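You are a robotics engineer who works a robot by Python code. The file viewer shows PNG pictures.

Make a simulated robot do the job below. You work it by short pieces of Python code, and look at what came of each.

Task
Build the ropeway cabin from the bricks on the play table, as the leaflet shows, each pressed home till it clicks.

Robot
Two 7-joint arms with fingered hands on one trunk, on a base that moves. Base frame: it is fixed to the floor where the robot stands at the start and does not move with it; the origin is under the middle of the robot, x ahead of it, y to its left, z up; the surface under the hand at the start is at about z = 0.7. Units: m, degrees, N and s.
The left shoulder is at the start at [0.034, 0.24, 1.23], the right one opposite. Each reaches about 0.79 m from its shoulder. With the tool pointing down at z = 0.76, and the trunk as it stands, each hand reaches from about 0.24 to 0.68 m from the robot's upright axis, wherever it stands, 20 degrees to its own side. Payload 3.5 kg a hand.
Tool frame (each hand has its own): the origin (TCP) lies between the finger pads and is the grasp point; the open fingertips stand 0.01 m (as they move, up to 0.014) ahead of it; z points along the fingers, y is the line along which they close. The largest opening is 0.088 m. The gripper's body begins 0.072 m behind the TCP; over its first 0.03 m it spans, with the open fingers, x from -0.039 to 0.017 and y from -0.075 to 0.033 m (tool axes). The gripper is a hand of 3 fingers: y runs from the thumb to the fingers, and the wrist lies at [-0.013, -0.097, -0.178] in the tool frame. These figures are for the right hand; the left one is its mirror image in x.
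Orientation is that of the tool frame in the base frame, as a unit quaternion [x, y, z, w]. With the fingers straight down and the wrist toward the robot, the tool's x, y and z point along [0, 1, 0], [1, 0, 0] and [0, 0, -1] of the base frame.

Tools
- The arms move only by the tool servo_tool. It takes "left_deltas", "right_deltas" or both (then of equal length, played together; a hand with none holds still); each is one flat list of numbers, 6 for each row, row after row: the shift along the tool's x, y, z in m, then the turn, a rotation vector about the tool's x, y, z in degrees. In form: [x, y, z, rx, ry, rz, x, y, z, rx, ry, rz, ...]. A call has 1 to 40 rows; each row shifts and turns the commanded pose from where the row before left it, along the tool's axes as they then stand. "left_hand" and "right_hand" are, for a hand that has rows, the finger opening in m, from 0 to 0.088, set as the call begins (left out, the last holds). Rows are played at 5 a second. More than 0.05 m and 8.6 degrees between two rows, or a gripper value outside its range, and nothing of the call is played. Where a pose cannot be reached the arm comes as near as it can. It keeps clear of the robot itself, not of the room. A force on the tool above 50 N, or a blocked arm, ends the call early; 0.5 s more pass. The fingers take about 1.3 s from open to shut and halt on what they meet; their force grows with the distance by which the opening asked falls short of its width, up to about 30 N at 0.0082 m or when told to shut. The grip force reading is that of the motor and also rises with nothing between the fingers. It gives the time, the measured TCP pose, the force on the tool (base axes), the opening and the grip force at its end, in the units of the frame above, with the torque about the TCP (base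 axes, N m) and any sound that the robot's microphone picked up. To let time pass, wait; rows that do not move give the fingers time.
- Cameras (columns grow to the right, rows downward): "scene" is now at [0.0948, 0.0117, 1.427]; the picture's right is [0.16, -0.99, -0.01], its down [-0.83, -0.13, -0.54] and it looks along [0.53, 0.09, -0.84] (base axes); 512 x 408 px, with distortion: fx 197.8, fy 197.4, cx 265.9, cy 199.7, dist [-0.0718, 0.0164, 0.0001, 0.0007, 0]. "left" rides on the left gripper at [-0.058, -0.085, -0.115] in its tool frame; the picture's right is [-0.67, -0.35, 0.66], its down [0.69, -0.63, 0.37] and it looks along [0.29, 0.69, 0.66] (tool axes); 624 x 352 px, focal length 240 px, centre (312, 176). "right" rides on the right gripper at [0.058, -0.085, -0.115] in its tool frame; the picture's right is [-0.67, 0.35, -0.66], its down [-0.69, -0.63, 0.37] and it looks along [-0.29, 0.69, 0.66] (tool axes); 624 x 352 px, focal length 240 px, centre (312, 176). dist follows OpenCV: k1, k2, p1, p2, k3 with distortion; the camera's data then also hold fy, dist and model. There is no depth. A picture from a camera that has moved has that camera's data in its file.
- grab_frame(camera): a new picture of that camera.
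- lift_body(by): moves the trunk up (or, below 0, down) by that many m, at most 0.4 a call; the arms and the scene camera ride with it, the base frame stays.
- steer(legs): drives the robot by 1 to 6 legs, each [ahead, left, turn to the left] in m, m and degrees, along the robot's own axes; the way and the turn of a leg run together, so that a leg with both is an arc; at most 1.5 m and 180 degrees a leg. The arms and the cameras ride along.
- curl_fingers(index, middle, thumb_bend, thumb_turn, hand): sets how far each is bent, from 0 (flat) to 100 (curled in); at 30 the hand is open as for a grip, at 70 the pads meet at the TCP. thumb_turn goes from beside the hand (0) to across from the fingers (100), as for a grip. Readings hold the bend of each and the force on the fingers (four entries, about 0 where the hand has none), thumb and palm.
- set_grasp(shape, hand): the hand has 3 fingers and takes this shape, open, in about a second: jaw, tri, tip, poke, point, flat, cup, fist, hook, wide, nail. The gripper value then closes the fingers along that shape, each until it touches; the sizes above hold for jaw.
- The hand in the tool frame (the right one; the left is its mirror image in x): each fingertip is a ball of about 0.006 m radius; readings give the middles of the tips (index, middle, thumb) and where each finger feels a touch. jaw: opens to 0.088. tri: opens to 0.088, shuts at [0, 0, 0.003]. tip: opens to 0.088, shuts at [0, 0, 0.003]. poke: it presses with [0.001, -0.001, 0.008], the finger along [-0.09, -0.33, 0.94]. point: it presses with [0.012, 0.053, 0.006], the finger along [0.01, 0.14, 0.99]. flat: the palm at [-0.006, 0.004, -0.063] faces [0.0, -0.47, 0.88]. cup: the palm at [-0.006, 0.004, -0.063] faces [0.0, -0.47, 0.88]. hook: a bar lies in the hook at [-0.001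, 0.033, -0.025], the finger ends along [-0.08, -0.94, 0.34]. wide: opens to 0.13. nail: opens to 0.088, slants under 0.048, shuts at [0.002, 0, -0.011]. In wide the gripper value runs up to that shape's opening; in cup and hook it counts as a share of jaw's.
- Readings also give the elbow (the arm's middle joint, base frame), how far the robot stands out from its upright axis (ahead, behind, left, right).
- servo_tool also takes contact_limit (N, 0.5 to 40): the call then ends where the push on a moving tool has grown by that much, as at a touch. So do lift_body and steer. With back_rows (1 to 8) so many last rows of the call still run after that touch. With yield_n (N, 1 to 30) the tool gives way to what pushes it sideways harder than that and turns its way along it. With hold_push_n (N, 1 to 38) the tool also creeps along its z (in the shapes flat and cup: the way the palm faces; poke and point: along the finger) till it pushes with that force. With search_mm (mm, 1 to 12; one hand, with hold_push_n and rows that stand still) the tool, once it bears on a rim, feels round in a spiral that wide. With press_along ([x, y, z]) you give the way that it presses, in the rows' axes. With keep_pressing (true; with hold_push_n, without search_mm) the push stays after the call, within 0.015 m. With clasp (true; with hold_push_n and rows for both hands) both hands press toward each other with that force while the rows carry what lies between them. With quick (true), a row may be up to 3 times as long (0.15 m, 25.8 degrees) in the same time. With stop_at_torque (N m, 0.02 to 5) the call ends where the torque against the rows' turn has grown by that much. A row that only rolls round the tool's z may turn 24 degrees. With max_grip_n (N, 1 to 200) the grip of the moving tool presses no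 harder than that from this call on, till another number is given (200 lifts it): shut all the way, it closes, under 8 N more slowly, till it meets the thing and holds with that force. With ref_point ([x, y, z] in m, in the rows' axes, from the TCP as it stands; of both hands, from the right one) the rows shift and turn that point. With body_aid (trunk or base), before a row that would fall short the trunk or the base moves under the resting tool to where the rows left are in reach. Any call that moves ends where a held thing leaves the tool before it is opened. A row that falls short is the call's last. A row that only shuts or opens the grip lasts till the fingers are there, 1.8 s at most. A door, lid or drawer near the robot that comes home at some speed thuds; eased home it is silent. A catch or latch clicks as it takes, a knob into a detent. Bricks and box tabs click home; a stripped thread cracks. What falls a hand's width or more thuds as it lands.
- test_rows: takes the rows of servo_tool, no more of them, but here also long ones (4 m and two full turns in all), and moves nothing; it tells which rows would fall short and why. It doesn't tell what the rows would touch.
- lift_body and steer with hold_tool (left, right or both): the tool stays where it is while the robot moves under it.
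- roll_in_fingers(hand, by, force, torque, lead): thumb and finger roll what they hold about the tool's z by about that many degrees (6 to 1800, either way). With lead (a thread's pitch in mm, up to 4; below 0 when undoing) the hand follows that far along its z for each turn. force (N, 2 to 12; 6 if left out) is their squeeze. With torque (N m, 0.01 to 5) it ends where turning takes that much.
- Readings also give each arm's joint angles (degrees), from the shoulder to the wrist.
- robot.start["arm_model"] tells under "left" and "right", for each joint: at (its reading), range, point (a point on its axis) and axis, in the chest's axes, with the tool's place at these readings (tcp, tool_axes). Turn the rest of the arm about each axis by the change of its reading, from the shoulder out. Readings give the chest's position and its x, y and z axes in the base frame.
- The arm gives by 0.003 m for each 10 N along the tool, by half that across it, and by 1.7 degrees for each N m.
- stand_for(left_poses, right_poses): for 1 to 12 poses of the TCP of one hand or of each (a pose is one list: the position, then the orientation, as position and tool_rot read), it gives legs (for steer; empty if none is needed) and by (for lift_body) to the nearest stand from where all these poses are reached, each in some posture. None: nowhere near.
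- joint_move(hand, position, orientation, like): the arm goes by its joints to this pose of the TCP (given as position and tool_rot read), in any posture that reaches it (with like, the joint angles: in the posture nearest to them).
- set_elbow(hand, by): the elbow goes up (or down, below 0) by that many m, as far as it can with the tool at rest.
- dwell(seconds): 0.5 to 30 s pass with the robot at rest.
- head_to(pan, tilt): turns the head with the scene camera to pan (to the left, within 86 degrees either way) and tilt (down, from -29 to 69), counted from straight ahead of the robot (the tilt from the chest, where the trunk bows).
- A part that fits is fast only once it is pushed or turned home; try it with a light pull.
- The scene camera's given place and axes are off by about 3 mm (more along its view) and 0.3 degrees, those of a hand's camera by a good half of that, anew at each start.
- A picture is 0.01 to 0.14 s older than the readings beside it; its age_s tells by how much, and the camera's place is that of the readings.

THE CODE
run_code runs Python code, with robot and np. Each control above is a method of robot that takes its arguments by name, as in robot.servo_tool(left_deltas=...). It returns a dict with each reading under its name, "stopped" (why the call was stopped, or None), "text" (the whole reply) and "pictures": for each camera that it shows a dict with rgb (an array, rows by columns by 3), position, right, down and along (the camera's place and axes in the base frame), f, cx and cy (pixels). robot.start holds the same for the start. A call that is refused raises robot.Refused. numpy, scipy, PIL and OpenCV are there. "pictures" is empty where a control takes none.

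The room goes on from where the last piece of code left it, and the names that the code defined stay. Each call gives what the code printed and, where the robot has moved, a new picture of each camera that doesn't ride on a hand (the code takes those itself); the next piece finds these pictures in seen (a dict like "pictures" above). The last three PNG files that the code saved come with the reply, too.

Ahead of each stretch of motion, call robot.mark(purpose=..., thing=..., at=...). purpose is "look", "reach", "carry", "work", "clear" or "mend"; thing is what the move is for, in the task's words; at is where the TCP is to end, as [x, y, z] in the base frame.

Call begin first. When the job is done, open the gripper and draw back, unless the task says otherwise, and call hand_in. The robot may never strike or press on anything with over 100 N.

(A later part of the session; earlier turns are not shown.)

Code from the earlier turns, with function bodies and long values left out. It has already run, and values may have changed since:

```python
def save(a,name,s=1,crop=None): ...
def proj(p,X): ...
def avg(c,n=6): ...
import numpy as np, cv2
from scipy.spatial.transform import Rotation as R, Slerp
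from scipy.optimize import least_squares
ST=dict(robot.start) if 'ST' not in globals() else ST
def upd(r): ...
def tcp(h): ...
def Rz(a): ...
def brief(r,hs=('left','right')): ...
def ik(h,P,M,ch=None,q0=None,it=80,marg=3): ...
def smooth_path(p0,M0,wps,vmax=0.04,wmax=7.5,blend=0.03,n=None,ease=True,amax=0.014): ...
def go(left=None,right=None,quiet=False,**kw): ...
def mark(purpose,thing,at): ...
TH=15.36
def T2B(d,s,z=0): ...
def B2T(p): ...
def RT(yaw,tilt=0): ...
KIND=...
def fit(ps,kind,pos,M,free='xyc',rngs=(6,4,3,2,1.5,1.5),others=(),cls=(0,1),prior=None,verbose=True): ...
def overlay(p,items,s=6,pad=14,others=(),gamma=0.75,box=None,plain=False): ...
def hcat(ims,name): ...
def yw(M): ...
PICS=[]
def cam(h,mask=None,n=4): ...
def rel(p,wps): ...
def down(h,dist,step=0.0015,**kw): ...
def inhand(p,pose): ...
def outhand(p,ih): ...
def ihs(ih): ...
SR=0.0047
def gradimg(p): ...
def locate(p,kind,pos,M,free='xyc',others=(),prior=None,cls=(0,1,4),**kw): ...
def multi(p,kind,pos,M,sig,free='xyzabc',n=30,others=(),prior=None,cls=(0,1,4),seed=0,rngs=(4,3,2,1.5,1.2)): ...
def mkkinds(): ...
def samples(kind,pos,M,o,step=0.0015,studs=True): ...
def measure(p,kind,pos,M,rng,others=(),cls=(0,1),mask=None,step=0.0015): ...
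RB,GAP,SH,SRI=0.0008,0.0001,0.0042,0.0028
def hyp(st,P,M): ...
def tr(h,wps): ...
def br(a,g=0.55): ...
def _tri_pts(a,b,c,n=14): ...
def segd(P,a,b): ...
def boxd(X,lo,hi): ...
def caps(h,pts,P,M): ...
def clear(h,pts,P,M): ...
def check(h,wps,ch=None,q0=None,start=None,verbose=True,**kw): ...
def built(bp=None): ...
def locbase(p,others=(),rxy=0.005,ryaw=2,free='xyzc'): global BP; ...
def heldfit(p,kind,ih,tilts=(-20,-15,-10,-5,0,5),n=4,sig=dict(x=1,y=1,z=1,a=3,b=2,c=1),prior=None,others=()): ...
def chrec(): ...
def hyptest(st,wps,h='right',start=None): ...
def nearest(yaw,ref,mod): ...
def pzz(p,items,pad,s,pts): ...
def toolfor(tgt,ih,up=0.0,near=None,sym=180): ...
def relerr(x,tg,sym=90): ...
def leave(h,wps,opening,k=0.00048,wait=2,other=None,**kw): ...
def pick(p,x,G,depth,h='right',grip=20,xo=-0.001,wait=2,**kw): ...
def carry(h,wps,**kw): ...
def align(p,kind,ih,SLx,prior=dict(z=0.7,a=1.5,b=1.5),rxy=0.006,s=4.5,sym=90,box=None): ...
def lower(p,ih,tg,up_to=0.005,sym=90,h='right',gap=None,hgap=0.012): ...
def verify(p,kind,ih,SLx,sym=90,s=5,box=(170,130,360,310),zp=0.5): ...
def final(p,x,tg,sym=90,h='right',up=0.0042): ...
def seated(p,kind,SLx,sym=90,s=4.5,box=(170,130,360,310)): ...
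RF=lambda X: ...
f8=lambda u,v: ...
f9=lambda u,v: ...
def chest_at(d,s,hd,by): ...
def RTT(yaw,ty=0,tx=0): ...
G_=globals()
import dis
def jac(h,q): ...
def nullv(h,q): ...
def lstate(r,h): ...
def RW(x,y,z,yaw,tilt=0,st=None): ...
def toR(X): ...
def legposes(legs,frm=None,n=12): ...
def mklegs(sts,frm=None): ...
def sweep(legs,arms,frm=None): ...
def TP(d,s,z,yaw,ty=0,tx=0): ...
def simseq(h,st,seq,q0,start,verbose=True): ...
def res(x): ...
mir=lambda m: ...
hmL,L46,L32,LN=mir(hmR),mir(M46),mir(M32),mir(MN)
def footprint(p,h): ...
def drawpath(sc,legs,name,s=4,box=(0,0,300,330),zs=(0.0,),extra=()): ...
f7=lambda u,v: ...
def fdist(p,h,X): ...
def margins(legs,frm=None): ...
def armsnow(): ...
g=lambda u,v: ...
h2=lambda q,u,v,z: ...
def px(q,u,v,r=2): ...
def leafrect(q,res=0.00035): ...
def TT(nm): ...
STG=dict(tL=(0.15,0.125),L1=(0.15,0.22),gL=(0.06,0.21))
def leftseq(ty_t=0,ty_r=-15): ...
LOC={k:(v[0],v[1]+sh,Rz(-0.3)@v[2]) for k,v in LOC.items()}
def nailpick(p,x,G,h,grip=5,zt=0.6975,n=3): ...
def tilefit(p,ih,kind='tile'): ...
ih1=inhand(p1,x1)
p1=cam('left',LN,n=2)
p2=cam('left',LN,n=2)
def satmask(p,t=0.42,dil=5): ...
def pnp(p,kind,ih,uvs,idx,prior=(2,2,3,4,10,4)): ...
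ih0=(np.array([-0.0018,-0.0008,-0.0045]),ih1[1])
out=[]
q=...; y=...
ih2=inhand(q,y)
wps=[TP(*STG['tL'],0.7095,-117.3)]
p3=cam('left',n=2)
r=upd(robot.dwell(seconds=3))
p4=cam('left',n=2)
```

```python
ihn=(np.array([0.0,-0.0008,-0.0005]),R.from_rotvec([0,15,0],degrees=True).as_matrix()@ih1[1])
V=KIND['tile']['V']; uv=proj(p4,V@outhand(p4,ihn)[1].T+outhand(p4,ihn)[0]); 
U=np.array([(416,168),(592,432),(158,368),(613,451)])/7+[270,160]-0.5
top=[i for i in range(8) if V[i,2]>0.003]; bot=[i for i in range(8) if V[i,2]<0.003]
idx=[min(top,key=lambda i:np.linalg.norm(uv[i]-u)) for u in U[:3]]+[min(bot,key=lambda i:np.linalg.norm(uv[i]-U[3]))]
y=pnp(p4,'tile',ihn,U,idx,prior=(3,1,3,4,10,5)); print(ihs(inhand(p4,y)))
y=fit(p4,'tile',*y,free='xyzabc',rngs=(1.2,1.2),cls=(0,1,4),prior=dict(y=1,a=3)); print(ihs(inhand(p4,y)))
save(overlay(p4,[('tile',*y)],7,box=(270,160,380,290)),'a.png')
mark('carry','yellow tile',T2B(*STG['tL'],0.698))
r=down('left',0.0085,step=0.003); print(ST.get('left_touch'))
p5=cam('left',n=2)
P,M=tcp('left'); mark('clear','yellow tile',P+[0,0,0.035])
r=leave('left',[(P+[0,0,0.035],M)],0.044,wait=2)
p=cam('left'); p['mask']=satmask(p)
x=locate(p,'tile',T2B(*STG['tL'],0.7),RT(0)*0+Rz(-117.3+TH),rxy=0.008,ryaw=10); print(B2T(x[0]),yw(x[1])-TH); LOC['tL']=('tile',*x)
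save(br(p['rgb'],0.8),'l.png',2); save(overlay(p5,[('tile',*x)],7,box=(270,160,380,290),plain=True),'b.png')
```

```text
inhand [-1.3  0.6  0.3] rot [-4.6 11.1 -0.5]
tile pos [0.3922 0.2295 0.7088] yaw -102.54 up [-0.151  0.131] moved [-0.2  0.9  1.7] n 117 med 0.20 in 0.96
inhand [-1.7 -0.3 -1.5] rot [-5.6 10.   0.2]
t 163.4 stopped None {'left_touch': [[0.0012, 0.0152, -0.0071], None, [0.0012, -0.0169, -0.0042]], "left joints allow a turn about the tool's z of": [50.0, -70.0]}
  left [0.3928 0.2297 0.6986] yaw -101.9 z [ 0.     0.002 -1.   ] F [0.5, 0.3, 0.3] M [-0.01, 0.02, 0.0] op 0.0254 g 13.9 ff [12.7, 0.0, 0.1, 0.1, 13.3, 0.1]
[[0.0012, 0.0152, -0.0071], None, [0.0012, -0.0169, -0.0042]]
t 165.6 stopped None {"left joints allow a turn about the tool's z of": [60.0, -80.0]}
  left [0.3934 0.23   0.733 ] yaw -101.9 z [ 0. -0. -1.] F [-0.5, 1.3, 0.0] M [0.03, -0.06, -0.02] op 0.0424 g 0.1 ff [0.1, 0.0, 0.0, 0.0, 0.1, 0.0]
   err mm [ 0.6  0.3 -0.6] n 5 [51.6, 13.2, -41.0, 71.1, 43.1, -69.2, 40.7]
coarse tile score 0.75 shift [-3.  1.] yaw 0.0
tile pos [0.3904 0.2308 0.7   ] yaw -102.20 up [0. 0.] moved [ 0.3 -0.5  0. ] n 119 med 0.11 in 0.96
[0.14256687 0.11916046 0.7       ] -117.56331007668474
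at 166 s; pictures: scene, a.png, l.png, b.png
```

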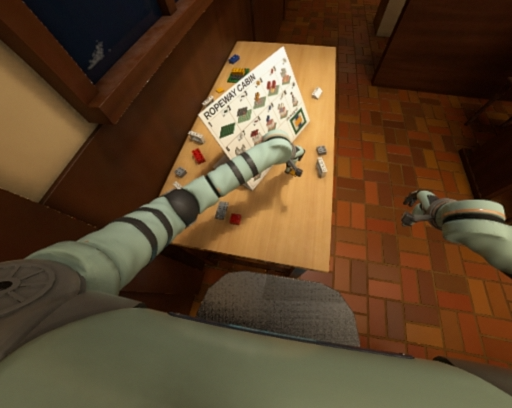

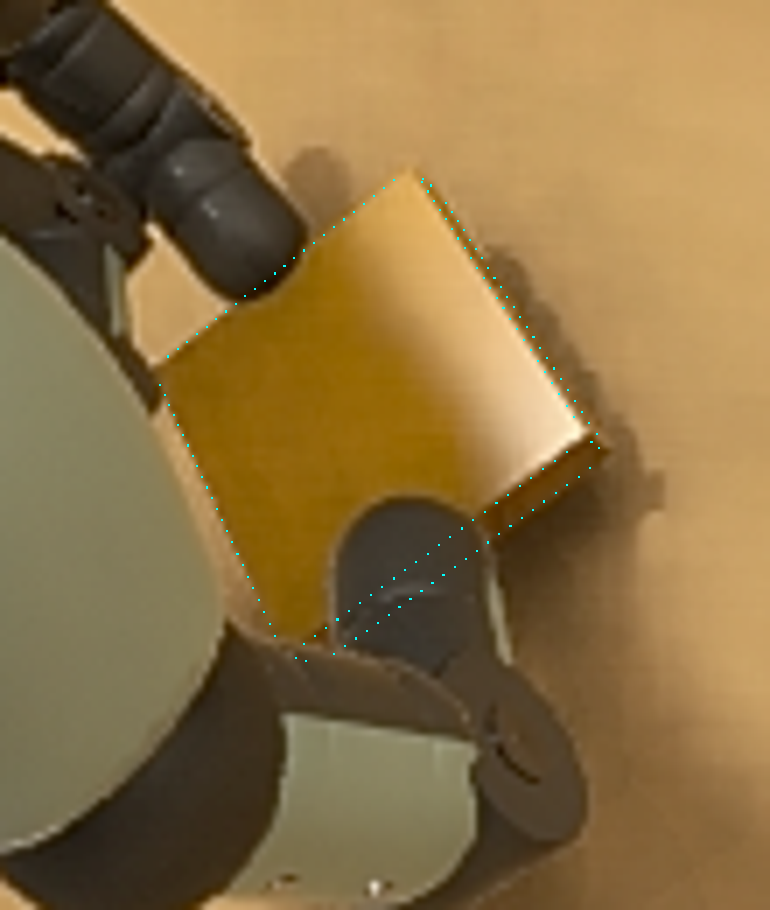

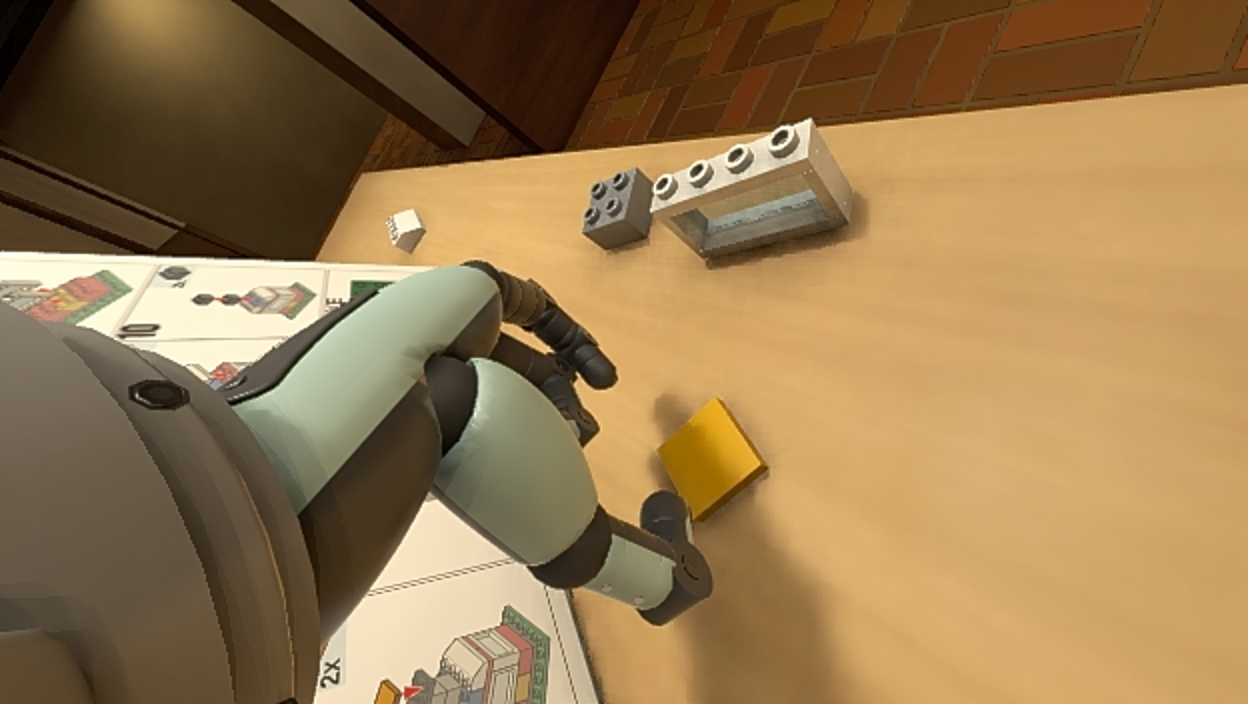

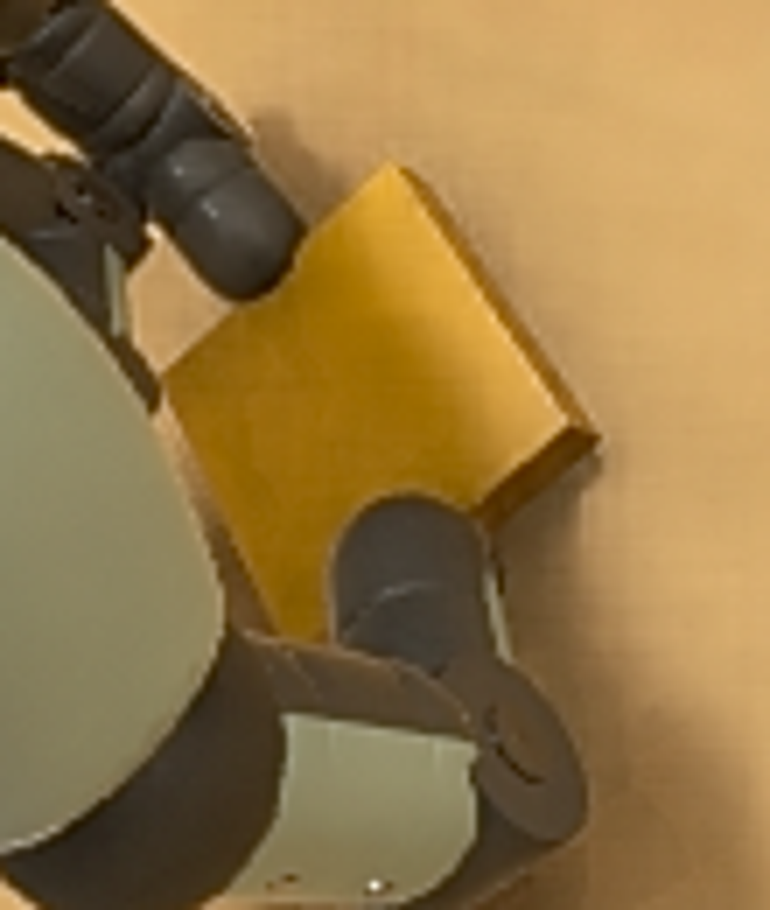

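```python
for nm,k,dsy in (('WF','win',(0.047,0.09,110)),('gF','b22',(0.05,-0.002,20))):
    p['mask']=LN; y=locate(p,k,T2B(dsy[0],dsy[1],0.7),Rz(dsy[2]+TH),rxy=0.012,ryaw=6); LOC[nm]=(k,*y); print(nm,B2T(y[0]).round(4),round(yw(y[1])-TH,1))
l1=TT('L1'); ya=yw(LOC['L1'][2])-TH
wps=[TP(0.155,0.16,0.765,-112),TP(0.25,0.335,0.78,-85),TP(0.47,0.325,0.785,-45),TP(l1[0]-0.003,l1[1]+0.002,0.765,ya)]
mark('reach','white window',T2B(*l1,0.729))
r=carry('left',wps,vmax=0.045,amax=0.012,left_hand=0.080); print(ST['left_fingertips'])
p=cam('left',hmL); save(br(p['rgb'],0.8),'l.png',2)
x=locate(p,*LOC['L1'],rxy=0.005,ryaw=4); print(B2T(x[0]),yw(x[1])-TH)
save(overlay(p,[('win',*x)],7,pad=25),'a.png')
```

```text
coarse win score 0.62 shift [-1.  7.] yaw 0.0
win pos [0.3046 0.1841 0.7   ] yaw 125.02 up [0. 0.] moved [-0.4 -0.2  0. ] n 239 med 0.17 in 0.99
WF [0.0475 0.0969 0.7   ] 109.7
coarse b22 score 0.55 shift [-4.  8.] yaw 0.0
b22 pos [0.3294 0.0979 0.7   ] yaw 34.77 up [0. 0.] moved [0.2 0.5 0. ] n 173 med 0.15 in 0.99
gF [0.0486 0.0072 0.7   ] 19.4
check left ikerr 0.0003 {'leaf': (0.054, 'cam'), 'table': (0.103, 'wr'), 'sill': (0.09, 'fore'), 'wall': (0.061, 'palm')} q [  12.   20.    2.  114.   30. -123.  101.] elbow [0.481 0.594 0.842]
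t 169.4 stopped None {"left joints allow a turn about the tool's z of": [320.0, -120.0]}
  left [0.719  0.4741 0.7643] yaw -14.9 z [-0.006  0.001 -1.   ] F [-0.1, 0.6, 0.0] M [0.01, 0.03, 0.02] op 0.0798 g 0.3 ff [0.1, 0.0, 0.0, 0.0, 0.0, 0.0]
   err mm [ 0.3 -0.6 -0.7] deg [0.04 0.32 0.04] q [12.6, 19.2, 2.8, 114.3, 29.5, -122.9, 100.0] n 17
[[-0.0003, 0.0462, 0.0033], [0.0072, -0.0031, -0.0391], [0.0005, -0.0469, 0.0024]]
coarse win score 0.51 shift [2. 2.] yaw -2.0
win pos [0.724  0.4759 0.7   ] yaw -15.73 up [0. 0.] moved [-0.1  0.4  0. ] n 202 med 0.15 in 0.97
[0.52923581 0.26712335 0.7       ] -31.09291017136733
at 169 s; pictures: scene, l.png, a.png
```

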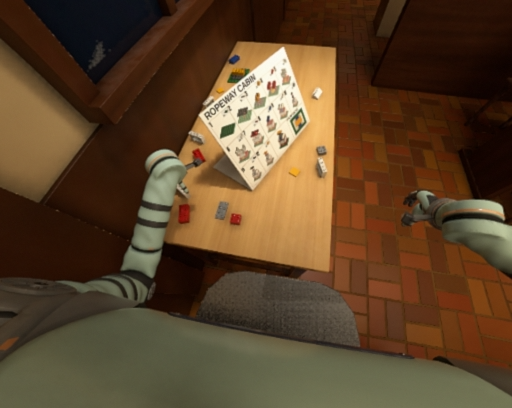

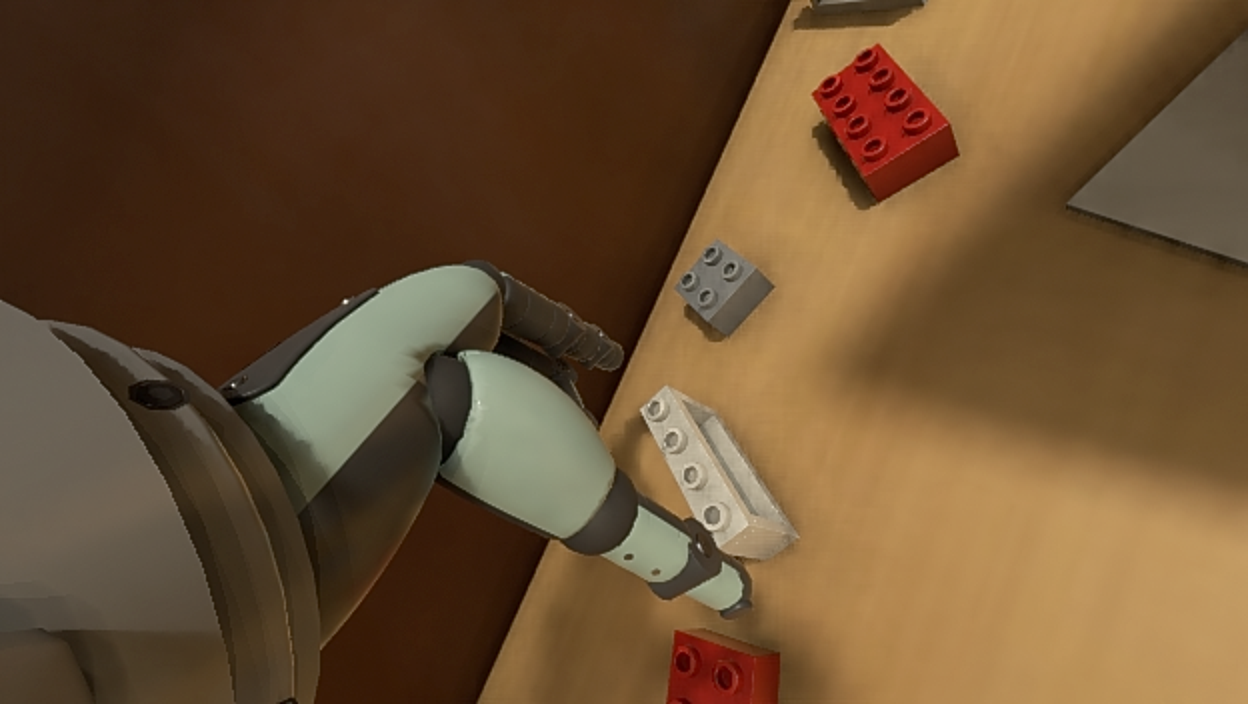

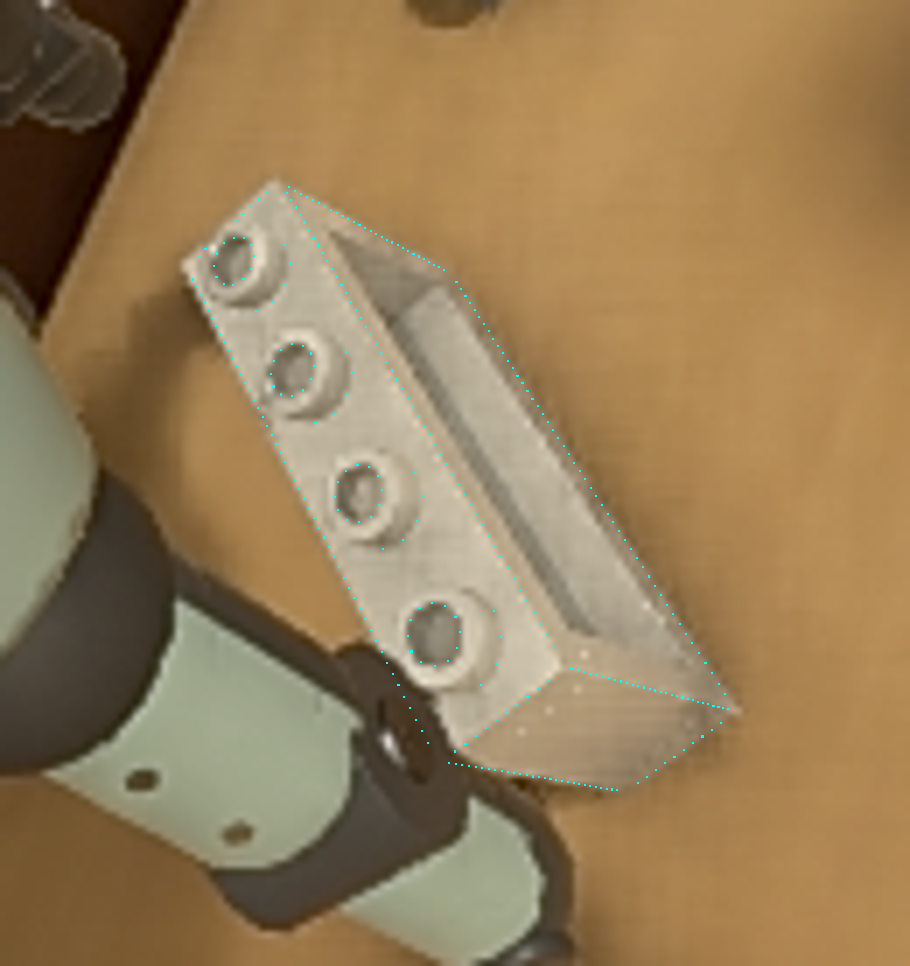

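```python
pW=p; LOC['L1']=('win',*x)
for nm in('gL','rB'):
    y=locate(p,*LOC[nm],rxy=0.007,ryaw=4); LOC[nm]=(LOC[nm][0],*y); print(nm,B2T(y[0]).round(4),round(yw(y[1])-TH,1))
Gw=RT(yw(x[1])-TH)
mark('reach','white window',x[0]+[0,0,0.03])
r=pick(p,x,Gw,0.030,h='left',grip=12,xo=0.0,wait=3); print(ST['left_fingertips'],ST.get('left_touch'))
p=cam('left',hmL); 
y=fit(p,'win',*x,free='xyzabc',rngs=(3,2,1.5,1.2),cls=(0,1,4),prior=dict(z=1,a=2,b=2)); ihw=inhand(p,y); print(ihs(ihw))
save(overlay(p,[('win',*y)],6,pad=25),'a.png')
```

```text
coarse b22 score 0.65 shift [2. 2.] yaw 0.0
b22 pos [0.7844 0.4098 0.7   ] yaw -10.05 up [0. 0.] moved [0.1 0.5 0. ] n 154 med 0.13 in 1.00
gL [0.5699 0.1874 0.7   ] -25.4
coarse b24 score 0.59 shift [-3.  2.] yaw 0.0
b24 pos [0.7641 0.3159 0.7   ] yaw -33.94 up [0. 0.] moved [ 0.3 -0.   0. ] n 292 med 0.10 in 0.97
rB [0.5255 0.1023 0.7   ] -49.3
t 170.5 stopped None {"left joints allow a turn about the tool's z of": [320.0, -120.0]}
  left [0.7213 0.4763 0.7289] yaw -15.8 z [-0.    -0.003 -1.   ] F [0.1, 0.4, -0.1] M [0.01, -0.04, 0.01] op 0.0798 g 0.0 ff [0.1, 0.0, 0.0, 0.0, 0.1, 0.0]
   err mm [-0.7  0.7  0.1] deg [-0.17 -0.11 -0.16] q [10.3, 21.6, -0.8, 109.7, 25.6, -113.4, 99.8] n 4
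t 172.1 stopped None {'left_mean force': [-0.14, -0.02, 0.05], 'left_touch': [[-0.0001, 0.0314, -0.0032], None, [-0.0005, -0.0319, -0.0019]], 'right_mean force': [-0.17, -0.26, -0.22], "left joints allow a turn about the tool's z of": [320.0, -120.0]}
  left [0.7212 0.4762 0.729 ] yaw -15.8 z [-0.    -0.003 -1.   ] F [-0.1, -0.3, 0.2] M [-0.02, 0.03, -0.01] op 0.0622 g 11.8 ff [11.0, 0.1, 0.1, 0.0, 11.0, 0.0]
[[0.0002, 0.0359, -0.0028], [0.0072, -0.0031, -0.0453], [0.0002, -0.0361, -0.0017]] [[-0.0001, 0.0314, -0.0032], None, [-0.0005, -0.0319, -0.0019]]
win pos [0.7249 0.4765 0.6999] yaw -15.62 up [-0.005 -0.049] moved [ 0.8  0.6 -0.1] n 143 med 0.05 in 0.97
inhand [ 2.8  1.9 30.4] rot [ 0.4  2.8 -0. ]
at 172 s; pictures: scene, a.png
```

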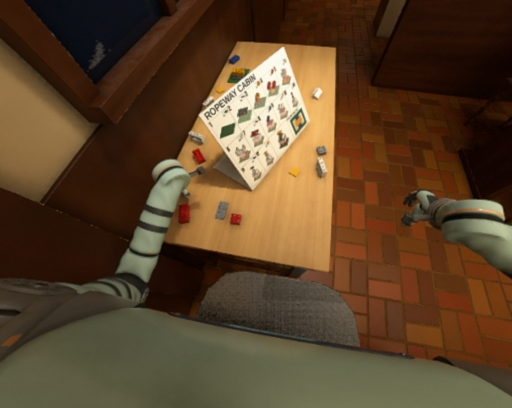

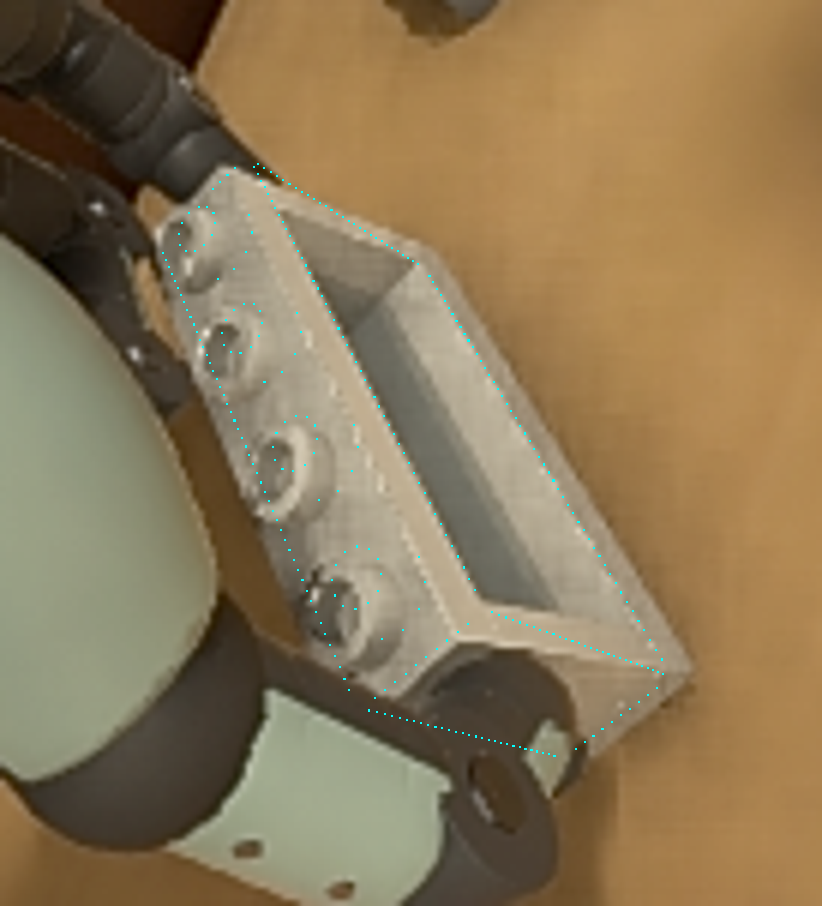

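```python
k=KIND['win']; print({a:(np.shape(b) if not isinstance(b,(dict,list)) else b) for a,b in k.items()}); print(k['V'],k['N'],k['D'])
dis.dis(samples)
```

```text
TO_BOOL
               EXTENDED_ARG             1
               POP_JUMP_IF_FALSE      400 (to L13)
               LOAD_GLOBAL             33 (len + NULL)
               LOAD_FAST                6 (k)
               LOAD_CONST              12 ('S')
               BINARY_SUBSCR
               CALL                     1
               TO_BOOL
               EXTENDED_ARG             1
               POP_JUMP_IF_FALSE      380 (to L13)

 14            LOAD_GLOBAL             10 (np)
               LOAD_ATTR               21 (arange + NULL|self)
               LOAD_CONST              13 (12)
               CALL                     1
               LOAD_GLOBAL             10 (np)
               LOAD_ATTR               34 (pi)
               BINARY_OP                5 (*)
               LOAD_CONST              14 (6)
               BINARY_OP               11 (/)
               STORE_FAST              27 (an)
               LOAD_GLOBAL             10 (np)
               LOAD_ATTR               36 (c_)
               LOAD_GLOBAL             10 (np)
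               LOAD_ATTR               39 (cos + NULL|self)
               LOAD_FAST               27 (an)
               CALL                     1
               LOAD_GLOBAL             10 (np)
               LOAD_ATTR               41 (sin + NULL|self)
               LOAD_FAST               27 (an)
               CALL                     1
               LOAD_CONST              11 (0)
               LOAD_FAST               27 (an)
               BINARY_OP                5 (*)
               BUILD_TUPLE              3
               BINARY_SUBSCR
               STORE_FAST              28 (r)
               LOAD_GLOBAL             10 (np)
               LOAD_ATTR               36 (c_)
               LOAD_FAST               28 (r)
               LOAD_CONST               0 (None)
               LOAD_CONST               0 (None)
               BUILD_SLICE              2
               LOAD_CONST               5 (1)
               BUILD_TUPLE              2
               BINARY_SUBSCR
               UNARY_NEGATIVE
               LOAD_FAST               28 (r)
               LOAD_CONST               0 (None)
               LOAD_CONST               0 (None)
               BUILD_SLICE              2
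               LOAD_CONST              11 (0)
               BUILD_TUPLE              2
               BINARY_SUBSCR
               LOAD_CONST              11 (0)
               LOAD_FAST               27 (an)
               BINARY_OP                5 (*)
               BUILD_TUPLE              3
               BINARY_SUBSCR
               STORE_FAST              29 (tt)

 15            LOAD_FAST                6 (k)
               LOAD_CONST              12 ('S')
               BINARY_SUBSCR
               GET_ITER
      L11:     FOR_ITER               227 (to L12)
               STORE_FAST              30 (s)

 16            LOAD_FAST               28 (r)
               LOAD_CONST               0 (None)
               LOAD_CONST               0 (None)
               BUILD_SLICE              2
               LOAD_CONST               0 (None)
               LOAD_CONST               9 (2)
               BUILD_SLICE              2
               BUILD_TUPLE              2
               BINARY_SUBSCR
               LOAD_FAST                7 (ol)
               LOAD_CONST               0 (None)
               LOAD_CONST               9 (2)
               BINARY_SLICE
               LOAD_FAST               30 (s)
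               BINARY_OP               10 (-)
               BINARY_OP                4 (@)
               LOAD_GLOBAL             10 (np)
               LOAD_ATTR               12 (linalg)
               LOAD_ATTR               15 (norm + NULL|self)
               LOAD_FAST                7 (ol)
               LOAD_CONST               0 (None)
               LOAD_CONST               9 (2)
               BINARY_SLICE
               LOAD_FAST               30 (s)
               BINARY_OP               10 (-)
               CALL                     1
               BINARY_OP               11 (/)
               STORE_FAST              31 (cs)

 17            LOAD_FAST                9 (P)
               LOAD_GLOBAL             31 (list + NULL)
               LOAD_GLOBAL             10 (np)
               LOAD_ATTR               42 (r_)
               LOAD_FAST               30 (s)
               LOAD_FAST                6 (k)
               LOAD_CONST              15 ('h')
               BINARY_SUBSCR
               LOAD_GLOBAL             44 (SH)
               BINARY_OP                0 (+)
               BUILD_TUPLE              2
               BINARY_SUBSCR
               LOAD_GLOBAL             46 (SRI)
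               LOAD_FAST               28 (r)
               BINARY_OP                5 (*)
               BINARY_OP                0 (+)
               CALL                     1
               BINARY_OP               13 (+=)
               STORE_FAST_LOAD_FAST   154 (P, T)
               LOAD_GLOBAL             31 (list + NULL)
               LOAD_FAST               29 (tt)
               CALL                     1
               BINARY_OP               13 (+=)
               STORE_FAST_LOAD_FAST   171 (T, C)
               LOAD_CONST              16 (4)
               BUILD_LIST               1
               LOAD_CONST              13 (12)
               BINARY_OP                5 (*)
               BINARY_OP               13 (+=)
               STORE_FAST              11 (C)

 18            LOAD_FAST               31 (cs)
               LOAD_CONST              10 (0.3)
               COMPARE_OP             132 (>)
               STORE_FAST              32 (m)
               LOAD_FAST                9 (P)
               LOAD_GLOBAL             31 (list + NULL)
               LOAD_GLOBAL             10 (np)
               LOAD_ATTR               42 (r_)
               LOAD_FAST               30 (s)
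               LOAD_FAST                6 (k)
               LOAD_CONST              15 ('h')
               BINARY_SUBSCR
               BUILD_TUPLE              2
               BINARY_SUBSCR
               LOAD_GLOBAL             48 (SR)
               LOAD_FAST               28 (r)
               LOAD_FAST               32 (m)
               BINARY_SUBSCR
               BINARY_OP                5 (*)
               BINARY_OP                0 (+)
               CALL                     1
               BINARY_OP               13 (+=)
               STORE_FAST_LOAD_FAST   154 (P, T)
               LOAD_GLOBAL             31 (list + NULL)
               LOAD_FAST               29 (tt)
               LOAD_FAST               32 (m)
               BINARY_SUBSCR
               CALL                     1
               BINARY_OP               13 (+=)
               STORE_FAST_LOAD_FAST   171 (T, C)
               LOAD_CONST              17 (3)
               BUILD_LIST               1
               LOAD_FAST               32 (m)
               LOAD_ATTR               51 (sum + NULL|self)
               CALL                     0
               BINARY_OP                5 (*)
               BINARY_OP               13 (+=)
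               STORE_FAST              11 (C)
               JUMP_BACKWARD          229 (to L11)

 15   L12:     END_FOR
               POP_TOP

 19   L13:     LOAD_GLOBAL             10 (np)
               LOAD_ATTR               53 (array + NULL|self)
               LOAD_FAST                9 (P)
               CALL                     1
               LOAD_GLOBAL             10 (np)
               LOAD_ATTR               53 (array + NULL|self)
               LOAD_FAST               10 (T)
               CALL                     1
               LOAD_GLOBAL             10 (np)
               LOAD_ATTR               53 (array + NULL|self)
               LOAD_FAST               11 (C)
               CALL                     1
               BUILD_TUPLE              3
               RETURN_VALUE
at 172 s; pictures: none, as the robot has not moved
```

```python
print(SH,SR,SRI,KIND['win']['V'].max(0),KIND['b24']['V'].max(0))
def facerect(q,x,res=0.0001):
    o=(q['position']-x[0])@x[1]; sy=np.sign(o[1])*0.0079
    a,b=np.meshgrid(np.arange(-0.04,0.04,res),np.arange(0.046,-0.006,-res)); W=np.c_[a.ravel(),np.full(a.size,sy),b.ravel()]@x[1].T+x[0]
    uv=proj(q,W).reshape(*a.shape,2).astype(np.float32); im=cv2.remap(q['rgb'],uv[...,0],uv[...,1],cv2.INTER_CUBIC)
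    for xx in(-0.032,-0.027,0.027,0.032): im[::8,int((xx+0.04)/res)]=(0,255,255)
    for zz in(0,0.005,0.0334,0.0384): im[int((0.046-zz)/res),::8]=(0,255,255)
    return im
q=[x_ for x_ in PICS if x_['h']=='left' and abs(x_['st']['time_s']-165.6)<0.2][0]
hcat([facerect(pW,LOC['L1'][1:]),facerect(q,LOC['WF'][1:])],'a.png')
```

```text
0.0042 0.0047 0.0028 [0.0319 0.0079 0.0384] [0.0319 0.0159 0.0192]
at 172 s; pictures: a.png
```

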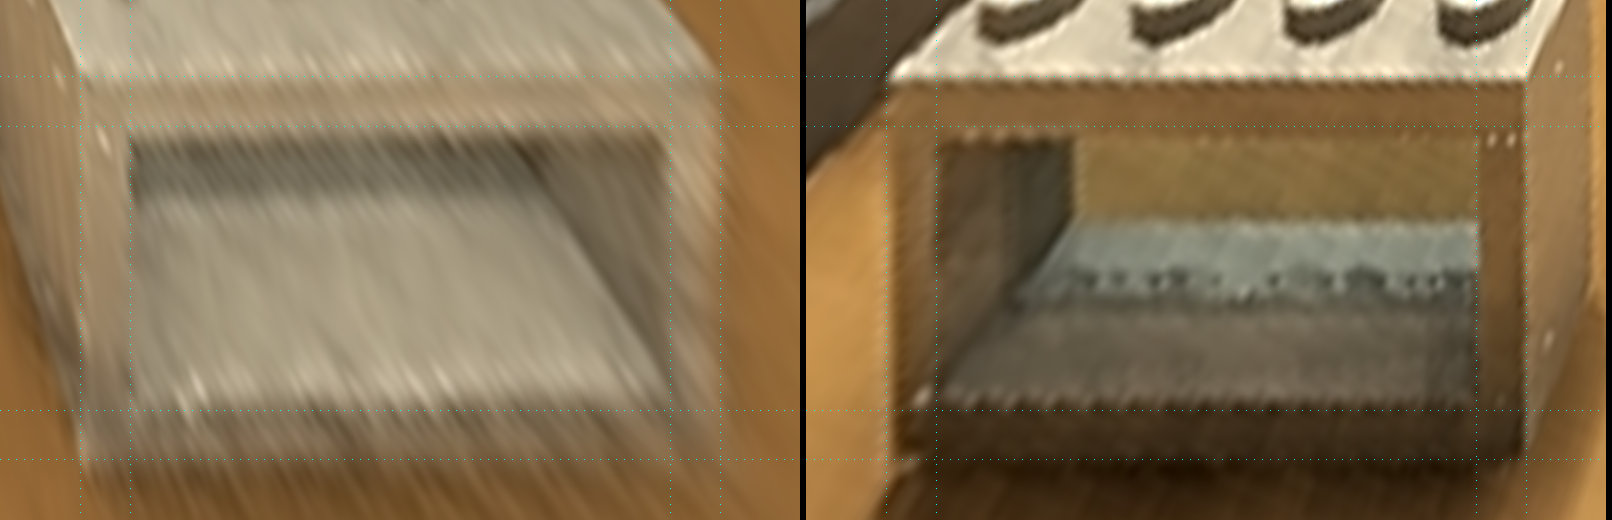

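```python
if 'samples0' not in G_: samples0=samples
def samples(kind,pos,M,o,step=0.0015,studs=True):
    P,T,C=samples0(kind,pos,M,o,step,studs)
    if kind=='win':
        ol=(np.array(o)-pos)@M
        if abs(ol[1])>0.012:
            sy=np.sign(ol[1])*0.0079; a=np.arange(-0.025,0.0251,step); b=np.arange(0.008,0.031,step); ex=[];et=[]
            for z in(0.0059,0.0326): ex+=[(v,sy,z) for v in a]; et+=[(1,0,0)]*len(a)
            for xx in(-0.027,0.027): ex+=[(xx,sy,v) for v in b]; et+=[(0,0,1)]*len(b)
            P=np.vstack([P,ex]);T=np.vstack([T,et]);C=np.r_[C,[1]*len(ex)]
    return P,T,C
p['mask']=cv2.erode(hmL,np.ones((7,7),np.uint8))
y=multi(p,'win',*outhand(p,(np.array([0,0,0.03]),ihw[1]*0+Gw.T@x[1])),dict(x=1,y=1,z=1,b=1.5),n=8,prior=dict(z=1.5,a=2,b=3),rngs=(3,2,1.5,1.2)); ihw=inhand(p,y); print(ihs(ihw))
save(overlay(p,[('win',*y)],6,pad=25),'a.png')
```

```text
win scores [0.598, 0.598, 0.597, 0.596, 0.596, 0.596]
win pos [0.7243 0.4745 0.6979] yaw -16.99 up [-0.045  0.043] moved [ 0.7  0.1 -1. ] n 272 med 0.10 in 1.00
inhand [ 0.6  1.8 32.3] rot [-3.2 -1.6  1.4]
at 172 s; pictures: a.png
```

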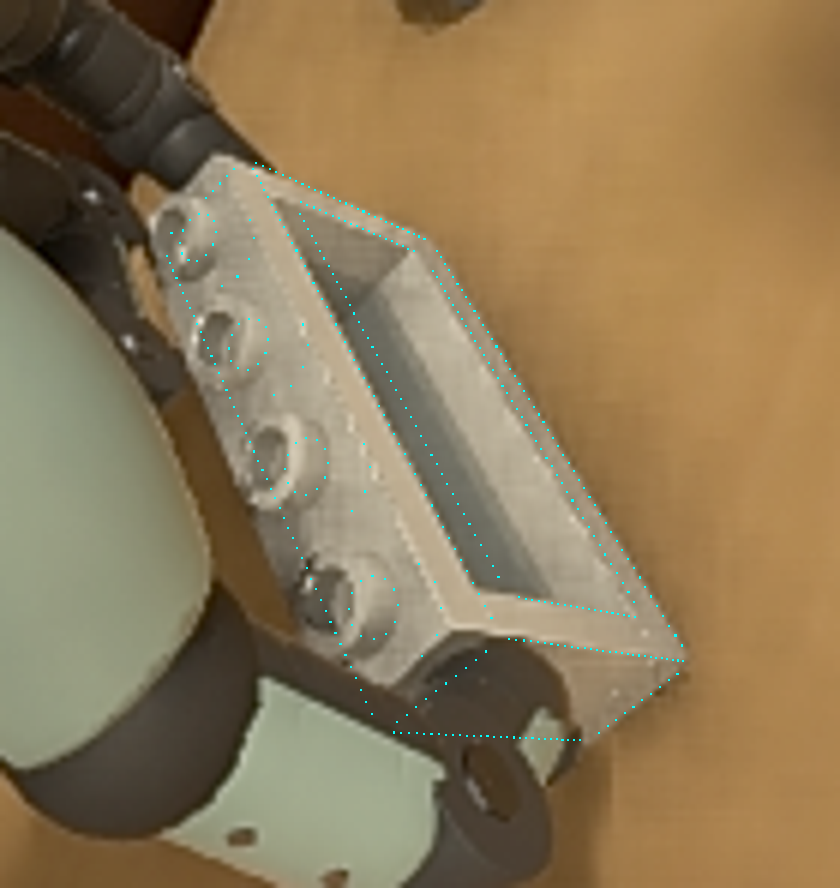

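```python
y=multi(p,'win',*outhand(p,(np.array([0,0,0.028]),Gw.T@x[1])),dict(x=1,y=1,z=2,b=2,a=2),n=24,prior=dict(z=3,a=3,b=5),rngs=(3,2,1.5,1.2)); ihw=inhand(p,y); print(ihs(ihw))
save(overlay(p,[('win',*y)],6,pad=25),'a.png')
```

```text
win scores [0.672, 0.67, 0.67, 0.598, 0.598, 0.598]
win pos [0.7214 0.4732 0.7029] yaw -16.14 up [0.016 0.09 ] moved [-0.1 -0.   0.2] n 254 med 0.07 in 1.00
inhand [-1.4 -0.6 27.4] rot [-0.6 -5.2  0.5]
at 172 s; pictures: a.png
```

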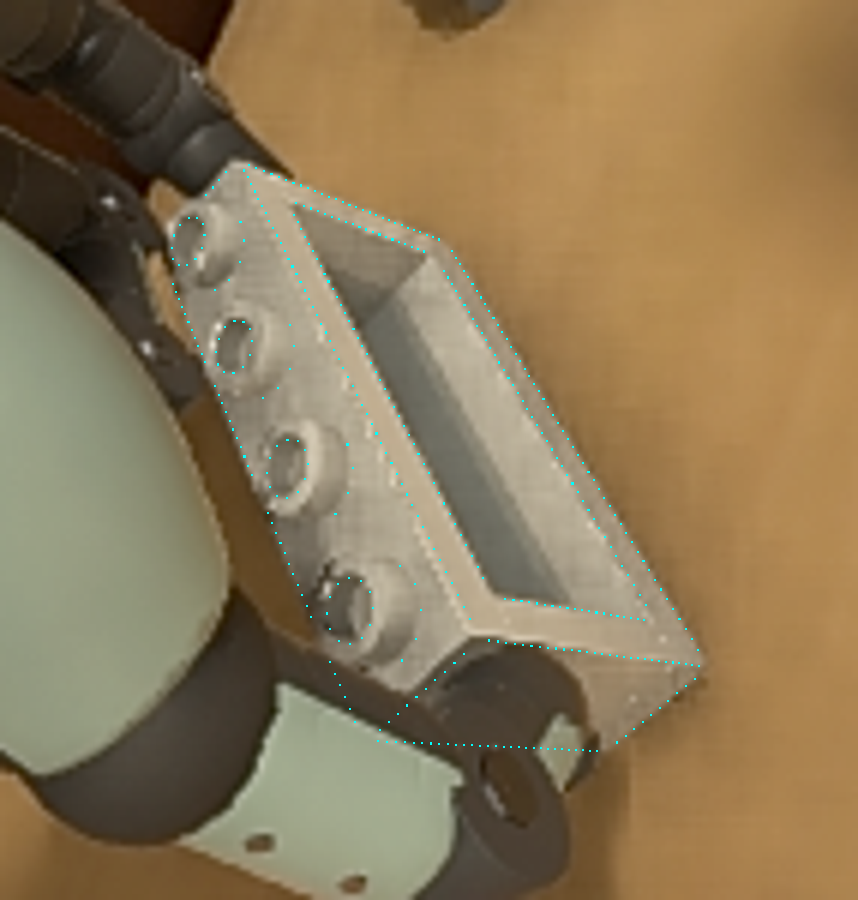

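```python
P,M=tcp('left')
STG['L1']=(0.145,0.215)
tgW=(T2B(*STG['L1'],0.70),Rz(-120+TH))
Pg,Mg=toolfor(tgW,ihw,0.008,RT(-120))
wps=[(P+[0,0,0.04],M),TP(0.46,0.33,0.775,-45),TP(0.25,0.335,0.775,-95),(Pg+[0,0,0.02],Mg),(Pg,Mg)]
mark('carry','white window',Pg-[0,0,0.008])
r=carry('left',wps,vmax=0.045,amax=0.011,blend=0.025); print(ST['left_fingertips'],ST.get('left_touch'),B2T(ST['left_elbow']).round(3))
LW=cv2.erode(hmL,np.ones((7,7),np.uint8))
p=cam('left',LW)
y=multi(p,'win',*outhand(p,ihw),dict(x=1,y=1,z=1.5,b=4,a=2),n=20,prior=dict(z=3,a=3,b=8),rngs=(3,2,1.5,1.2)); ihw2=inhand(p,y); print(ihs(ihw2))
save(overlay(p,[('win',*y)],6,pad=25),'a.png')
```

```text
check left ikerr 0.0002 {'leaf': (0.058, 'cam'), 'table': (0.101, 'wr'), 'sill': (0.095, 'fore'), 'wall': (0.058, 'palm')} q [ 40.  16. -47.  95.  37. -85.  53.] elbow [0.422 0.461 0.881]
t 175.9 stopped None {'left_touch': [[-0.0002, 0.0315, -0.0035], None, [-0.0008, -0.0313, -0.0027]], "left joints allow a turn about the tool's z of": [130.0, -50.0]}
  left [0.3662 0.3225 0.7348] yaw -104.2 z [ 0.095 -0.01  -0.995] F [0.7, 0.6, 0.5] M [-0.02, -0.01, 0.01] op 0.0621 g 12.2 ff [10.6, 0.0, 0.0, 0.0, 10.6, 0.1]
   err mm [ 0.1 -0.7 -0.6] deg [ 0.14 -0.3  -0.12] q [39.9, 16.0, -46.4, 95.7, 36.7, -86.3, 53.2] n 17
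[[0.0004, 0.0336, -0.0027], [0.0076, -0.0017, -0.0495], [-0.0011, -0.0363, -0.0013]] [[-0.0002, 0.0315, -0.0035], None, [-0.0008, -0.0313, -0.0027]] [0.422 0.461 0.877]
win scores [0.715, 0.714, 0.713, 0.713, 0.713, 0.712]
win pos [0.3679 0.3241 0.7072] yaw -104.05 up [ 0.014 -0.03 ] moved [-0.1  0.2  0.4] n 254 med 0.04 in 1.00
inhand [-2.5 -1.3 25.8] rot [ 0.7 -6.7 -0.1]
at 176 s; pictures: scene, a.png
```

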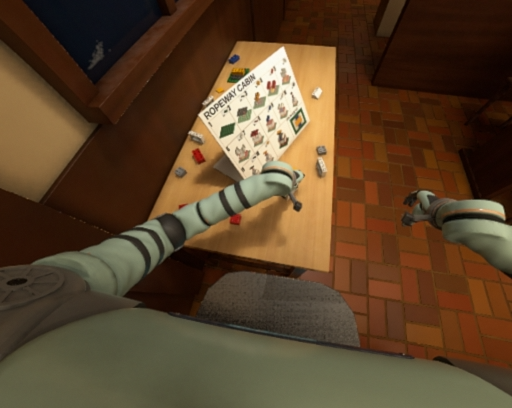

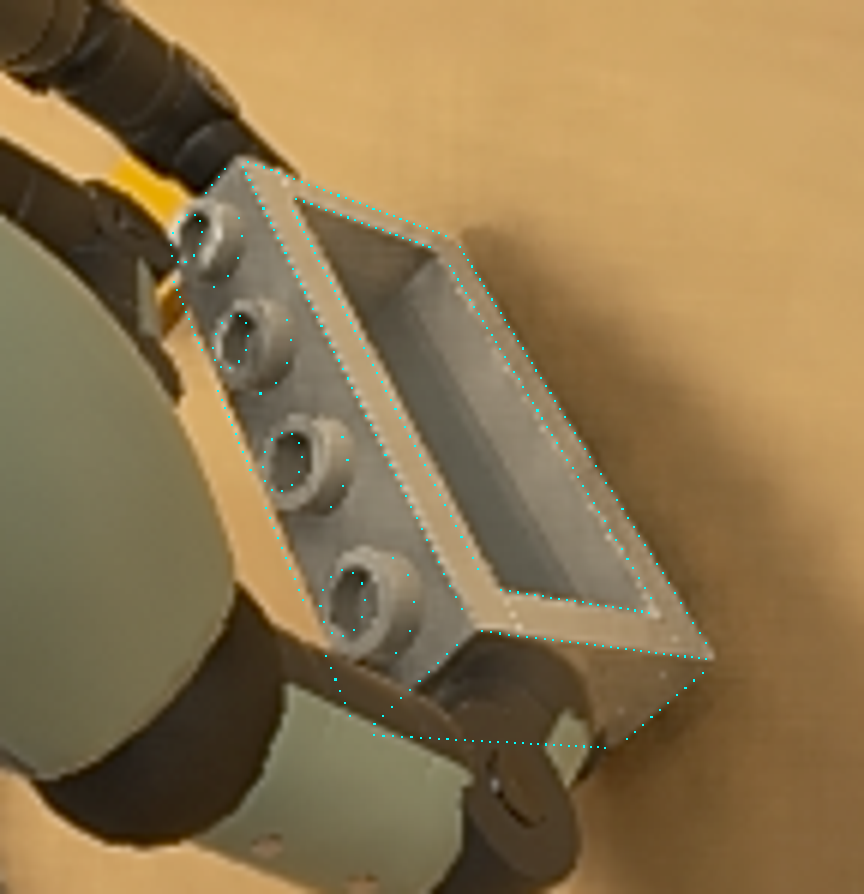

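```python
tg=(y[0]*[1,1,0]+[0,0,0.70],Rz(yw(y[1])))
Pg,Mg=toolfor(tg,ihw2,0.0,p['M'])
mark('carry','white window',Pg)
r=go(left=rel(p,[(Pg,Mg)]),n=2)
P,M=tcp('left'); mark('clear','white window',P+[0,0,0.045])
r=leave('left',[(P+[0,0,0.045],M)],0.080,wait=3)
p=cam('left',LW); x=locate(p,'win',*tg,rxy=0.006,ryaw=4); print(B2T(x[0]),yw(x[1])-TH); LOC['L1']=('win',*x)
r=upd(robot.set_grasp(shape='jaw',hand='left')); brief(r,['left'])
save(overlay(p,[('win',*x)],5,pad=35),'a.png')
```

```text
t 176.7 stopped None {'left_touch': [[0.0012, 0.0317, -0.0032], None, [-0.0001, -0.0319, -0.002]], "left joints allow a turn about the tool's z of": [130.0, -50.0]}
  left [0.3653 0.3241 0.7274] yaw -104.1 z [ 0.109 -0.044 -0.993] F [-1.0, 0.0, 1.0] M [0.06, 0.02, -0.01] op 0.0621 g 12.0 ff [10.6, 0.1, 0.0, 0.1, 10.7, 0.1]
   err mm [-0.5  0.8 -0.2] deg [-0.25  0.02  0.15] q [38.9, 16.1, -47.8, 95.6, 32.7, -83.7, 53.4] n 2
t 179.5 stopped None {"left joints allow a turn about the tool's z of": [150.0, -50.0]}
  left [0.3646 0.3232 0.7731] yaw -104.2 z [ 0.107 -0.043 -0.993] F [0.7, 0.1, 0.1] M [0.0, 0.03, -0.03] op 0.0787 g 0.0 ff [0.1, 0.0, 0.1, 0.0, 0.0, 0.0]
   err mm [-0.7 -0.9  0.7] n 7 [40.9, 16.1, -44.7, 101.4, 38.9, -93.5, 55.7]
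coarse win score 0.58 shift [ 0. -1.] yaw 0.0
win pos [0.3681 0.323  0.7   ] yaw -104.80 up [0. 0.] moved [ 0.2 -0.   0. ] n 347 med 0.16 in 0.99
[0.14553519 0.21400144 0.7       ] -120.16392751567254
t 180.4 stopped None {}
  left [0.3645 0.3231 0.773 ] yaw -104.2 z [ 0.111 -0.044 -0.993] F [0.6, 0.5, 0.0] M [0.0, 0.03, 0.03] op 0.0789 g 0.1 ff [0.0, 0.1, 0.0, 0.0, 0.0, 0.1]
at 181 s; pictures: scene, a.png
```

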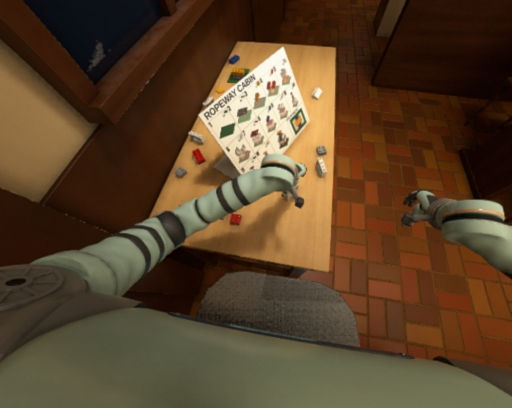

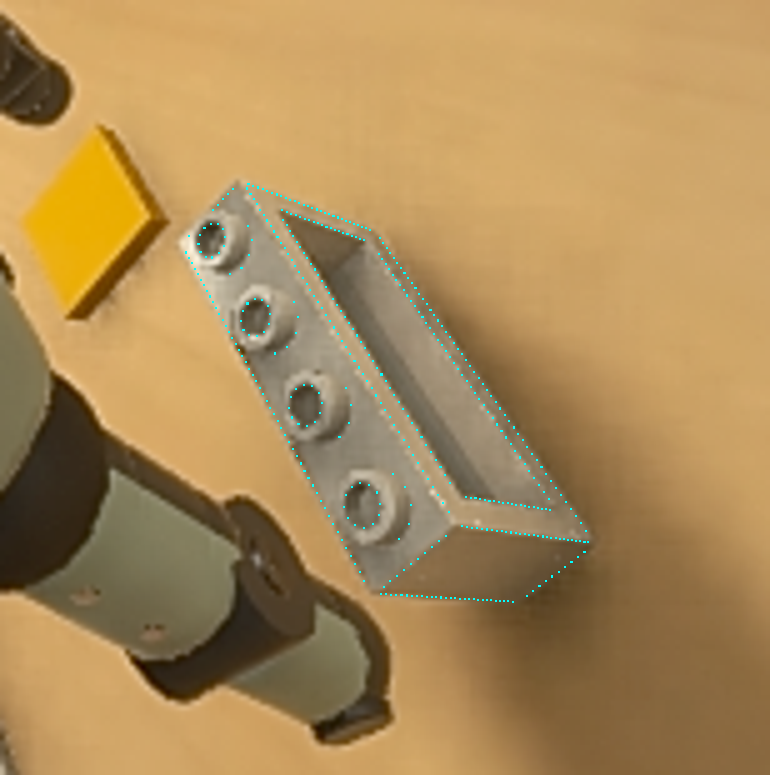

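```python
print('rear edge',[h2(pW,*uv,0.7) for uv in [(789,2),(620,385),(478,702)]])
def elbowmax(h,wps):
    rows=smooth_path(*tcp(h),wps); q=np.array(ST[h+'_joint angles'],float); m=[]
    for P_,M_ in rows:
        o=ik(h,P_,M_,q0=q); q=o[0]; m.append(B2T(o[2][3]))
    m=np.array(m); return m[m[:,0].argmax()].round(3),m[:,2].min().round(3),q.round()
gl=TT('gL'); ya=yw(LOC['gL'][2])-TH
wps=[TP(0.25,0.345,0.78,-85),TP(0.49,0.315,0.775,-42),TP(gl[0]-0.008,gl[1]+0.004,0.745,ya,0,-4)]
print(elbowmax('left',wps+[TP(*gl,0.717,ya,0,-4)]))
mark('reach','grey 2x2 brick',T2B(*gl,0.717))
r=carry('left',wps,vmax=0.045,amax=0.012,left_hand=0.044); print(ST['left_fingertips'],B2T(ST['left_elbow']).round(3))
p=cam('left',L46); save(br(p['rgb'],0.7),'l.png',2)
x=locate(p,*LOC['gL'],rxy=0.005,ryaw=4); print(B2T(x[0]),yw(x[1])-TH)
save(overlay(p,[('b22',*x)],7,pad=25),'a.png')
sc5=avg('scene'); save(br(sc5['rgb'],0.6),'s.png',6,crop=(130,80,290,230))
```

```text
rear edge [array([ 0.6185, -0.0078,  0.7   ]), array([0.6195, 0.2488, 0.7   ]), array([0.6217, 0.4309, 0.7   ])]
(array([0.503, 0.531, 0.87 ]), np.float64(0.831), array([  24.,   27.,   -4.,   86.,   21., -103.,  103.]))
check left ikerr 0.0002 {'leaf': (0.028, 'cam'), 'table': (0.107, 'wr'), 'sill': (0.084, 'fore'), 'wall': (0.026, 'palm')} q [  24.   25.   -1.   92.   23. -110.  103.] elbow [0.497 0.531 0.867]
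t 184.4 stopped None {"left joints allow a turn about the tool's z of": [190.0, -80.0]}
  left [0.7759 0.4113 0.7425] yaw -10.2 z [ 0.066 -0.007 -0.998] F [0.4, -0.4, 0.2] M [0.0, -0.02, 0.01] op 0.0437 g 0.0 ff [0.0, 0.0, 0.1, 0.0, 0.0, 0.0]
   err mm [ 0.3 -0.2 -2.5] deg [ 0.29  0.15 -0.17] q [24.0, 24.3, -0.3, 92.5, 22.3, -110.3, 101.8] n 17
[[-0.0053, 0.0281, 0.0026], [0.0092, 0.0279, 0.0033], [0.0002, -0.0288, 0.0032]] [0.496 0.533 0.863]
coarse b22 score 0.54 shift [0. 1.] yaw 0.0
b22 pos [0.7843 0.4106 0.7   ] yaw -10.12 up [0. 0.] moved [-0.  -0.2  0. ] n 145 med 0.13 in 1.00
[0.57008449 0.18816752 0.7       ] -25.481603645095817
0.7966978783700981
at 184 s; pictures: scene, l.png, a.png, s.png
```

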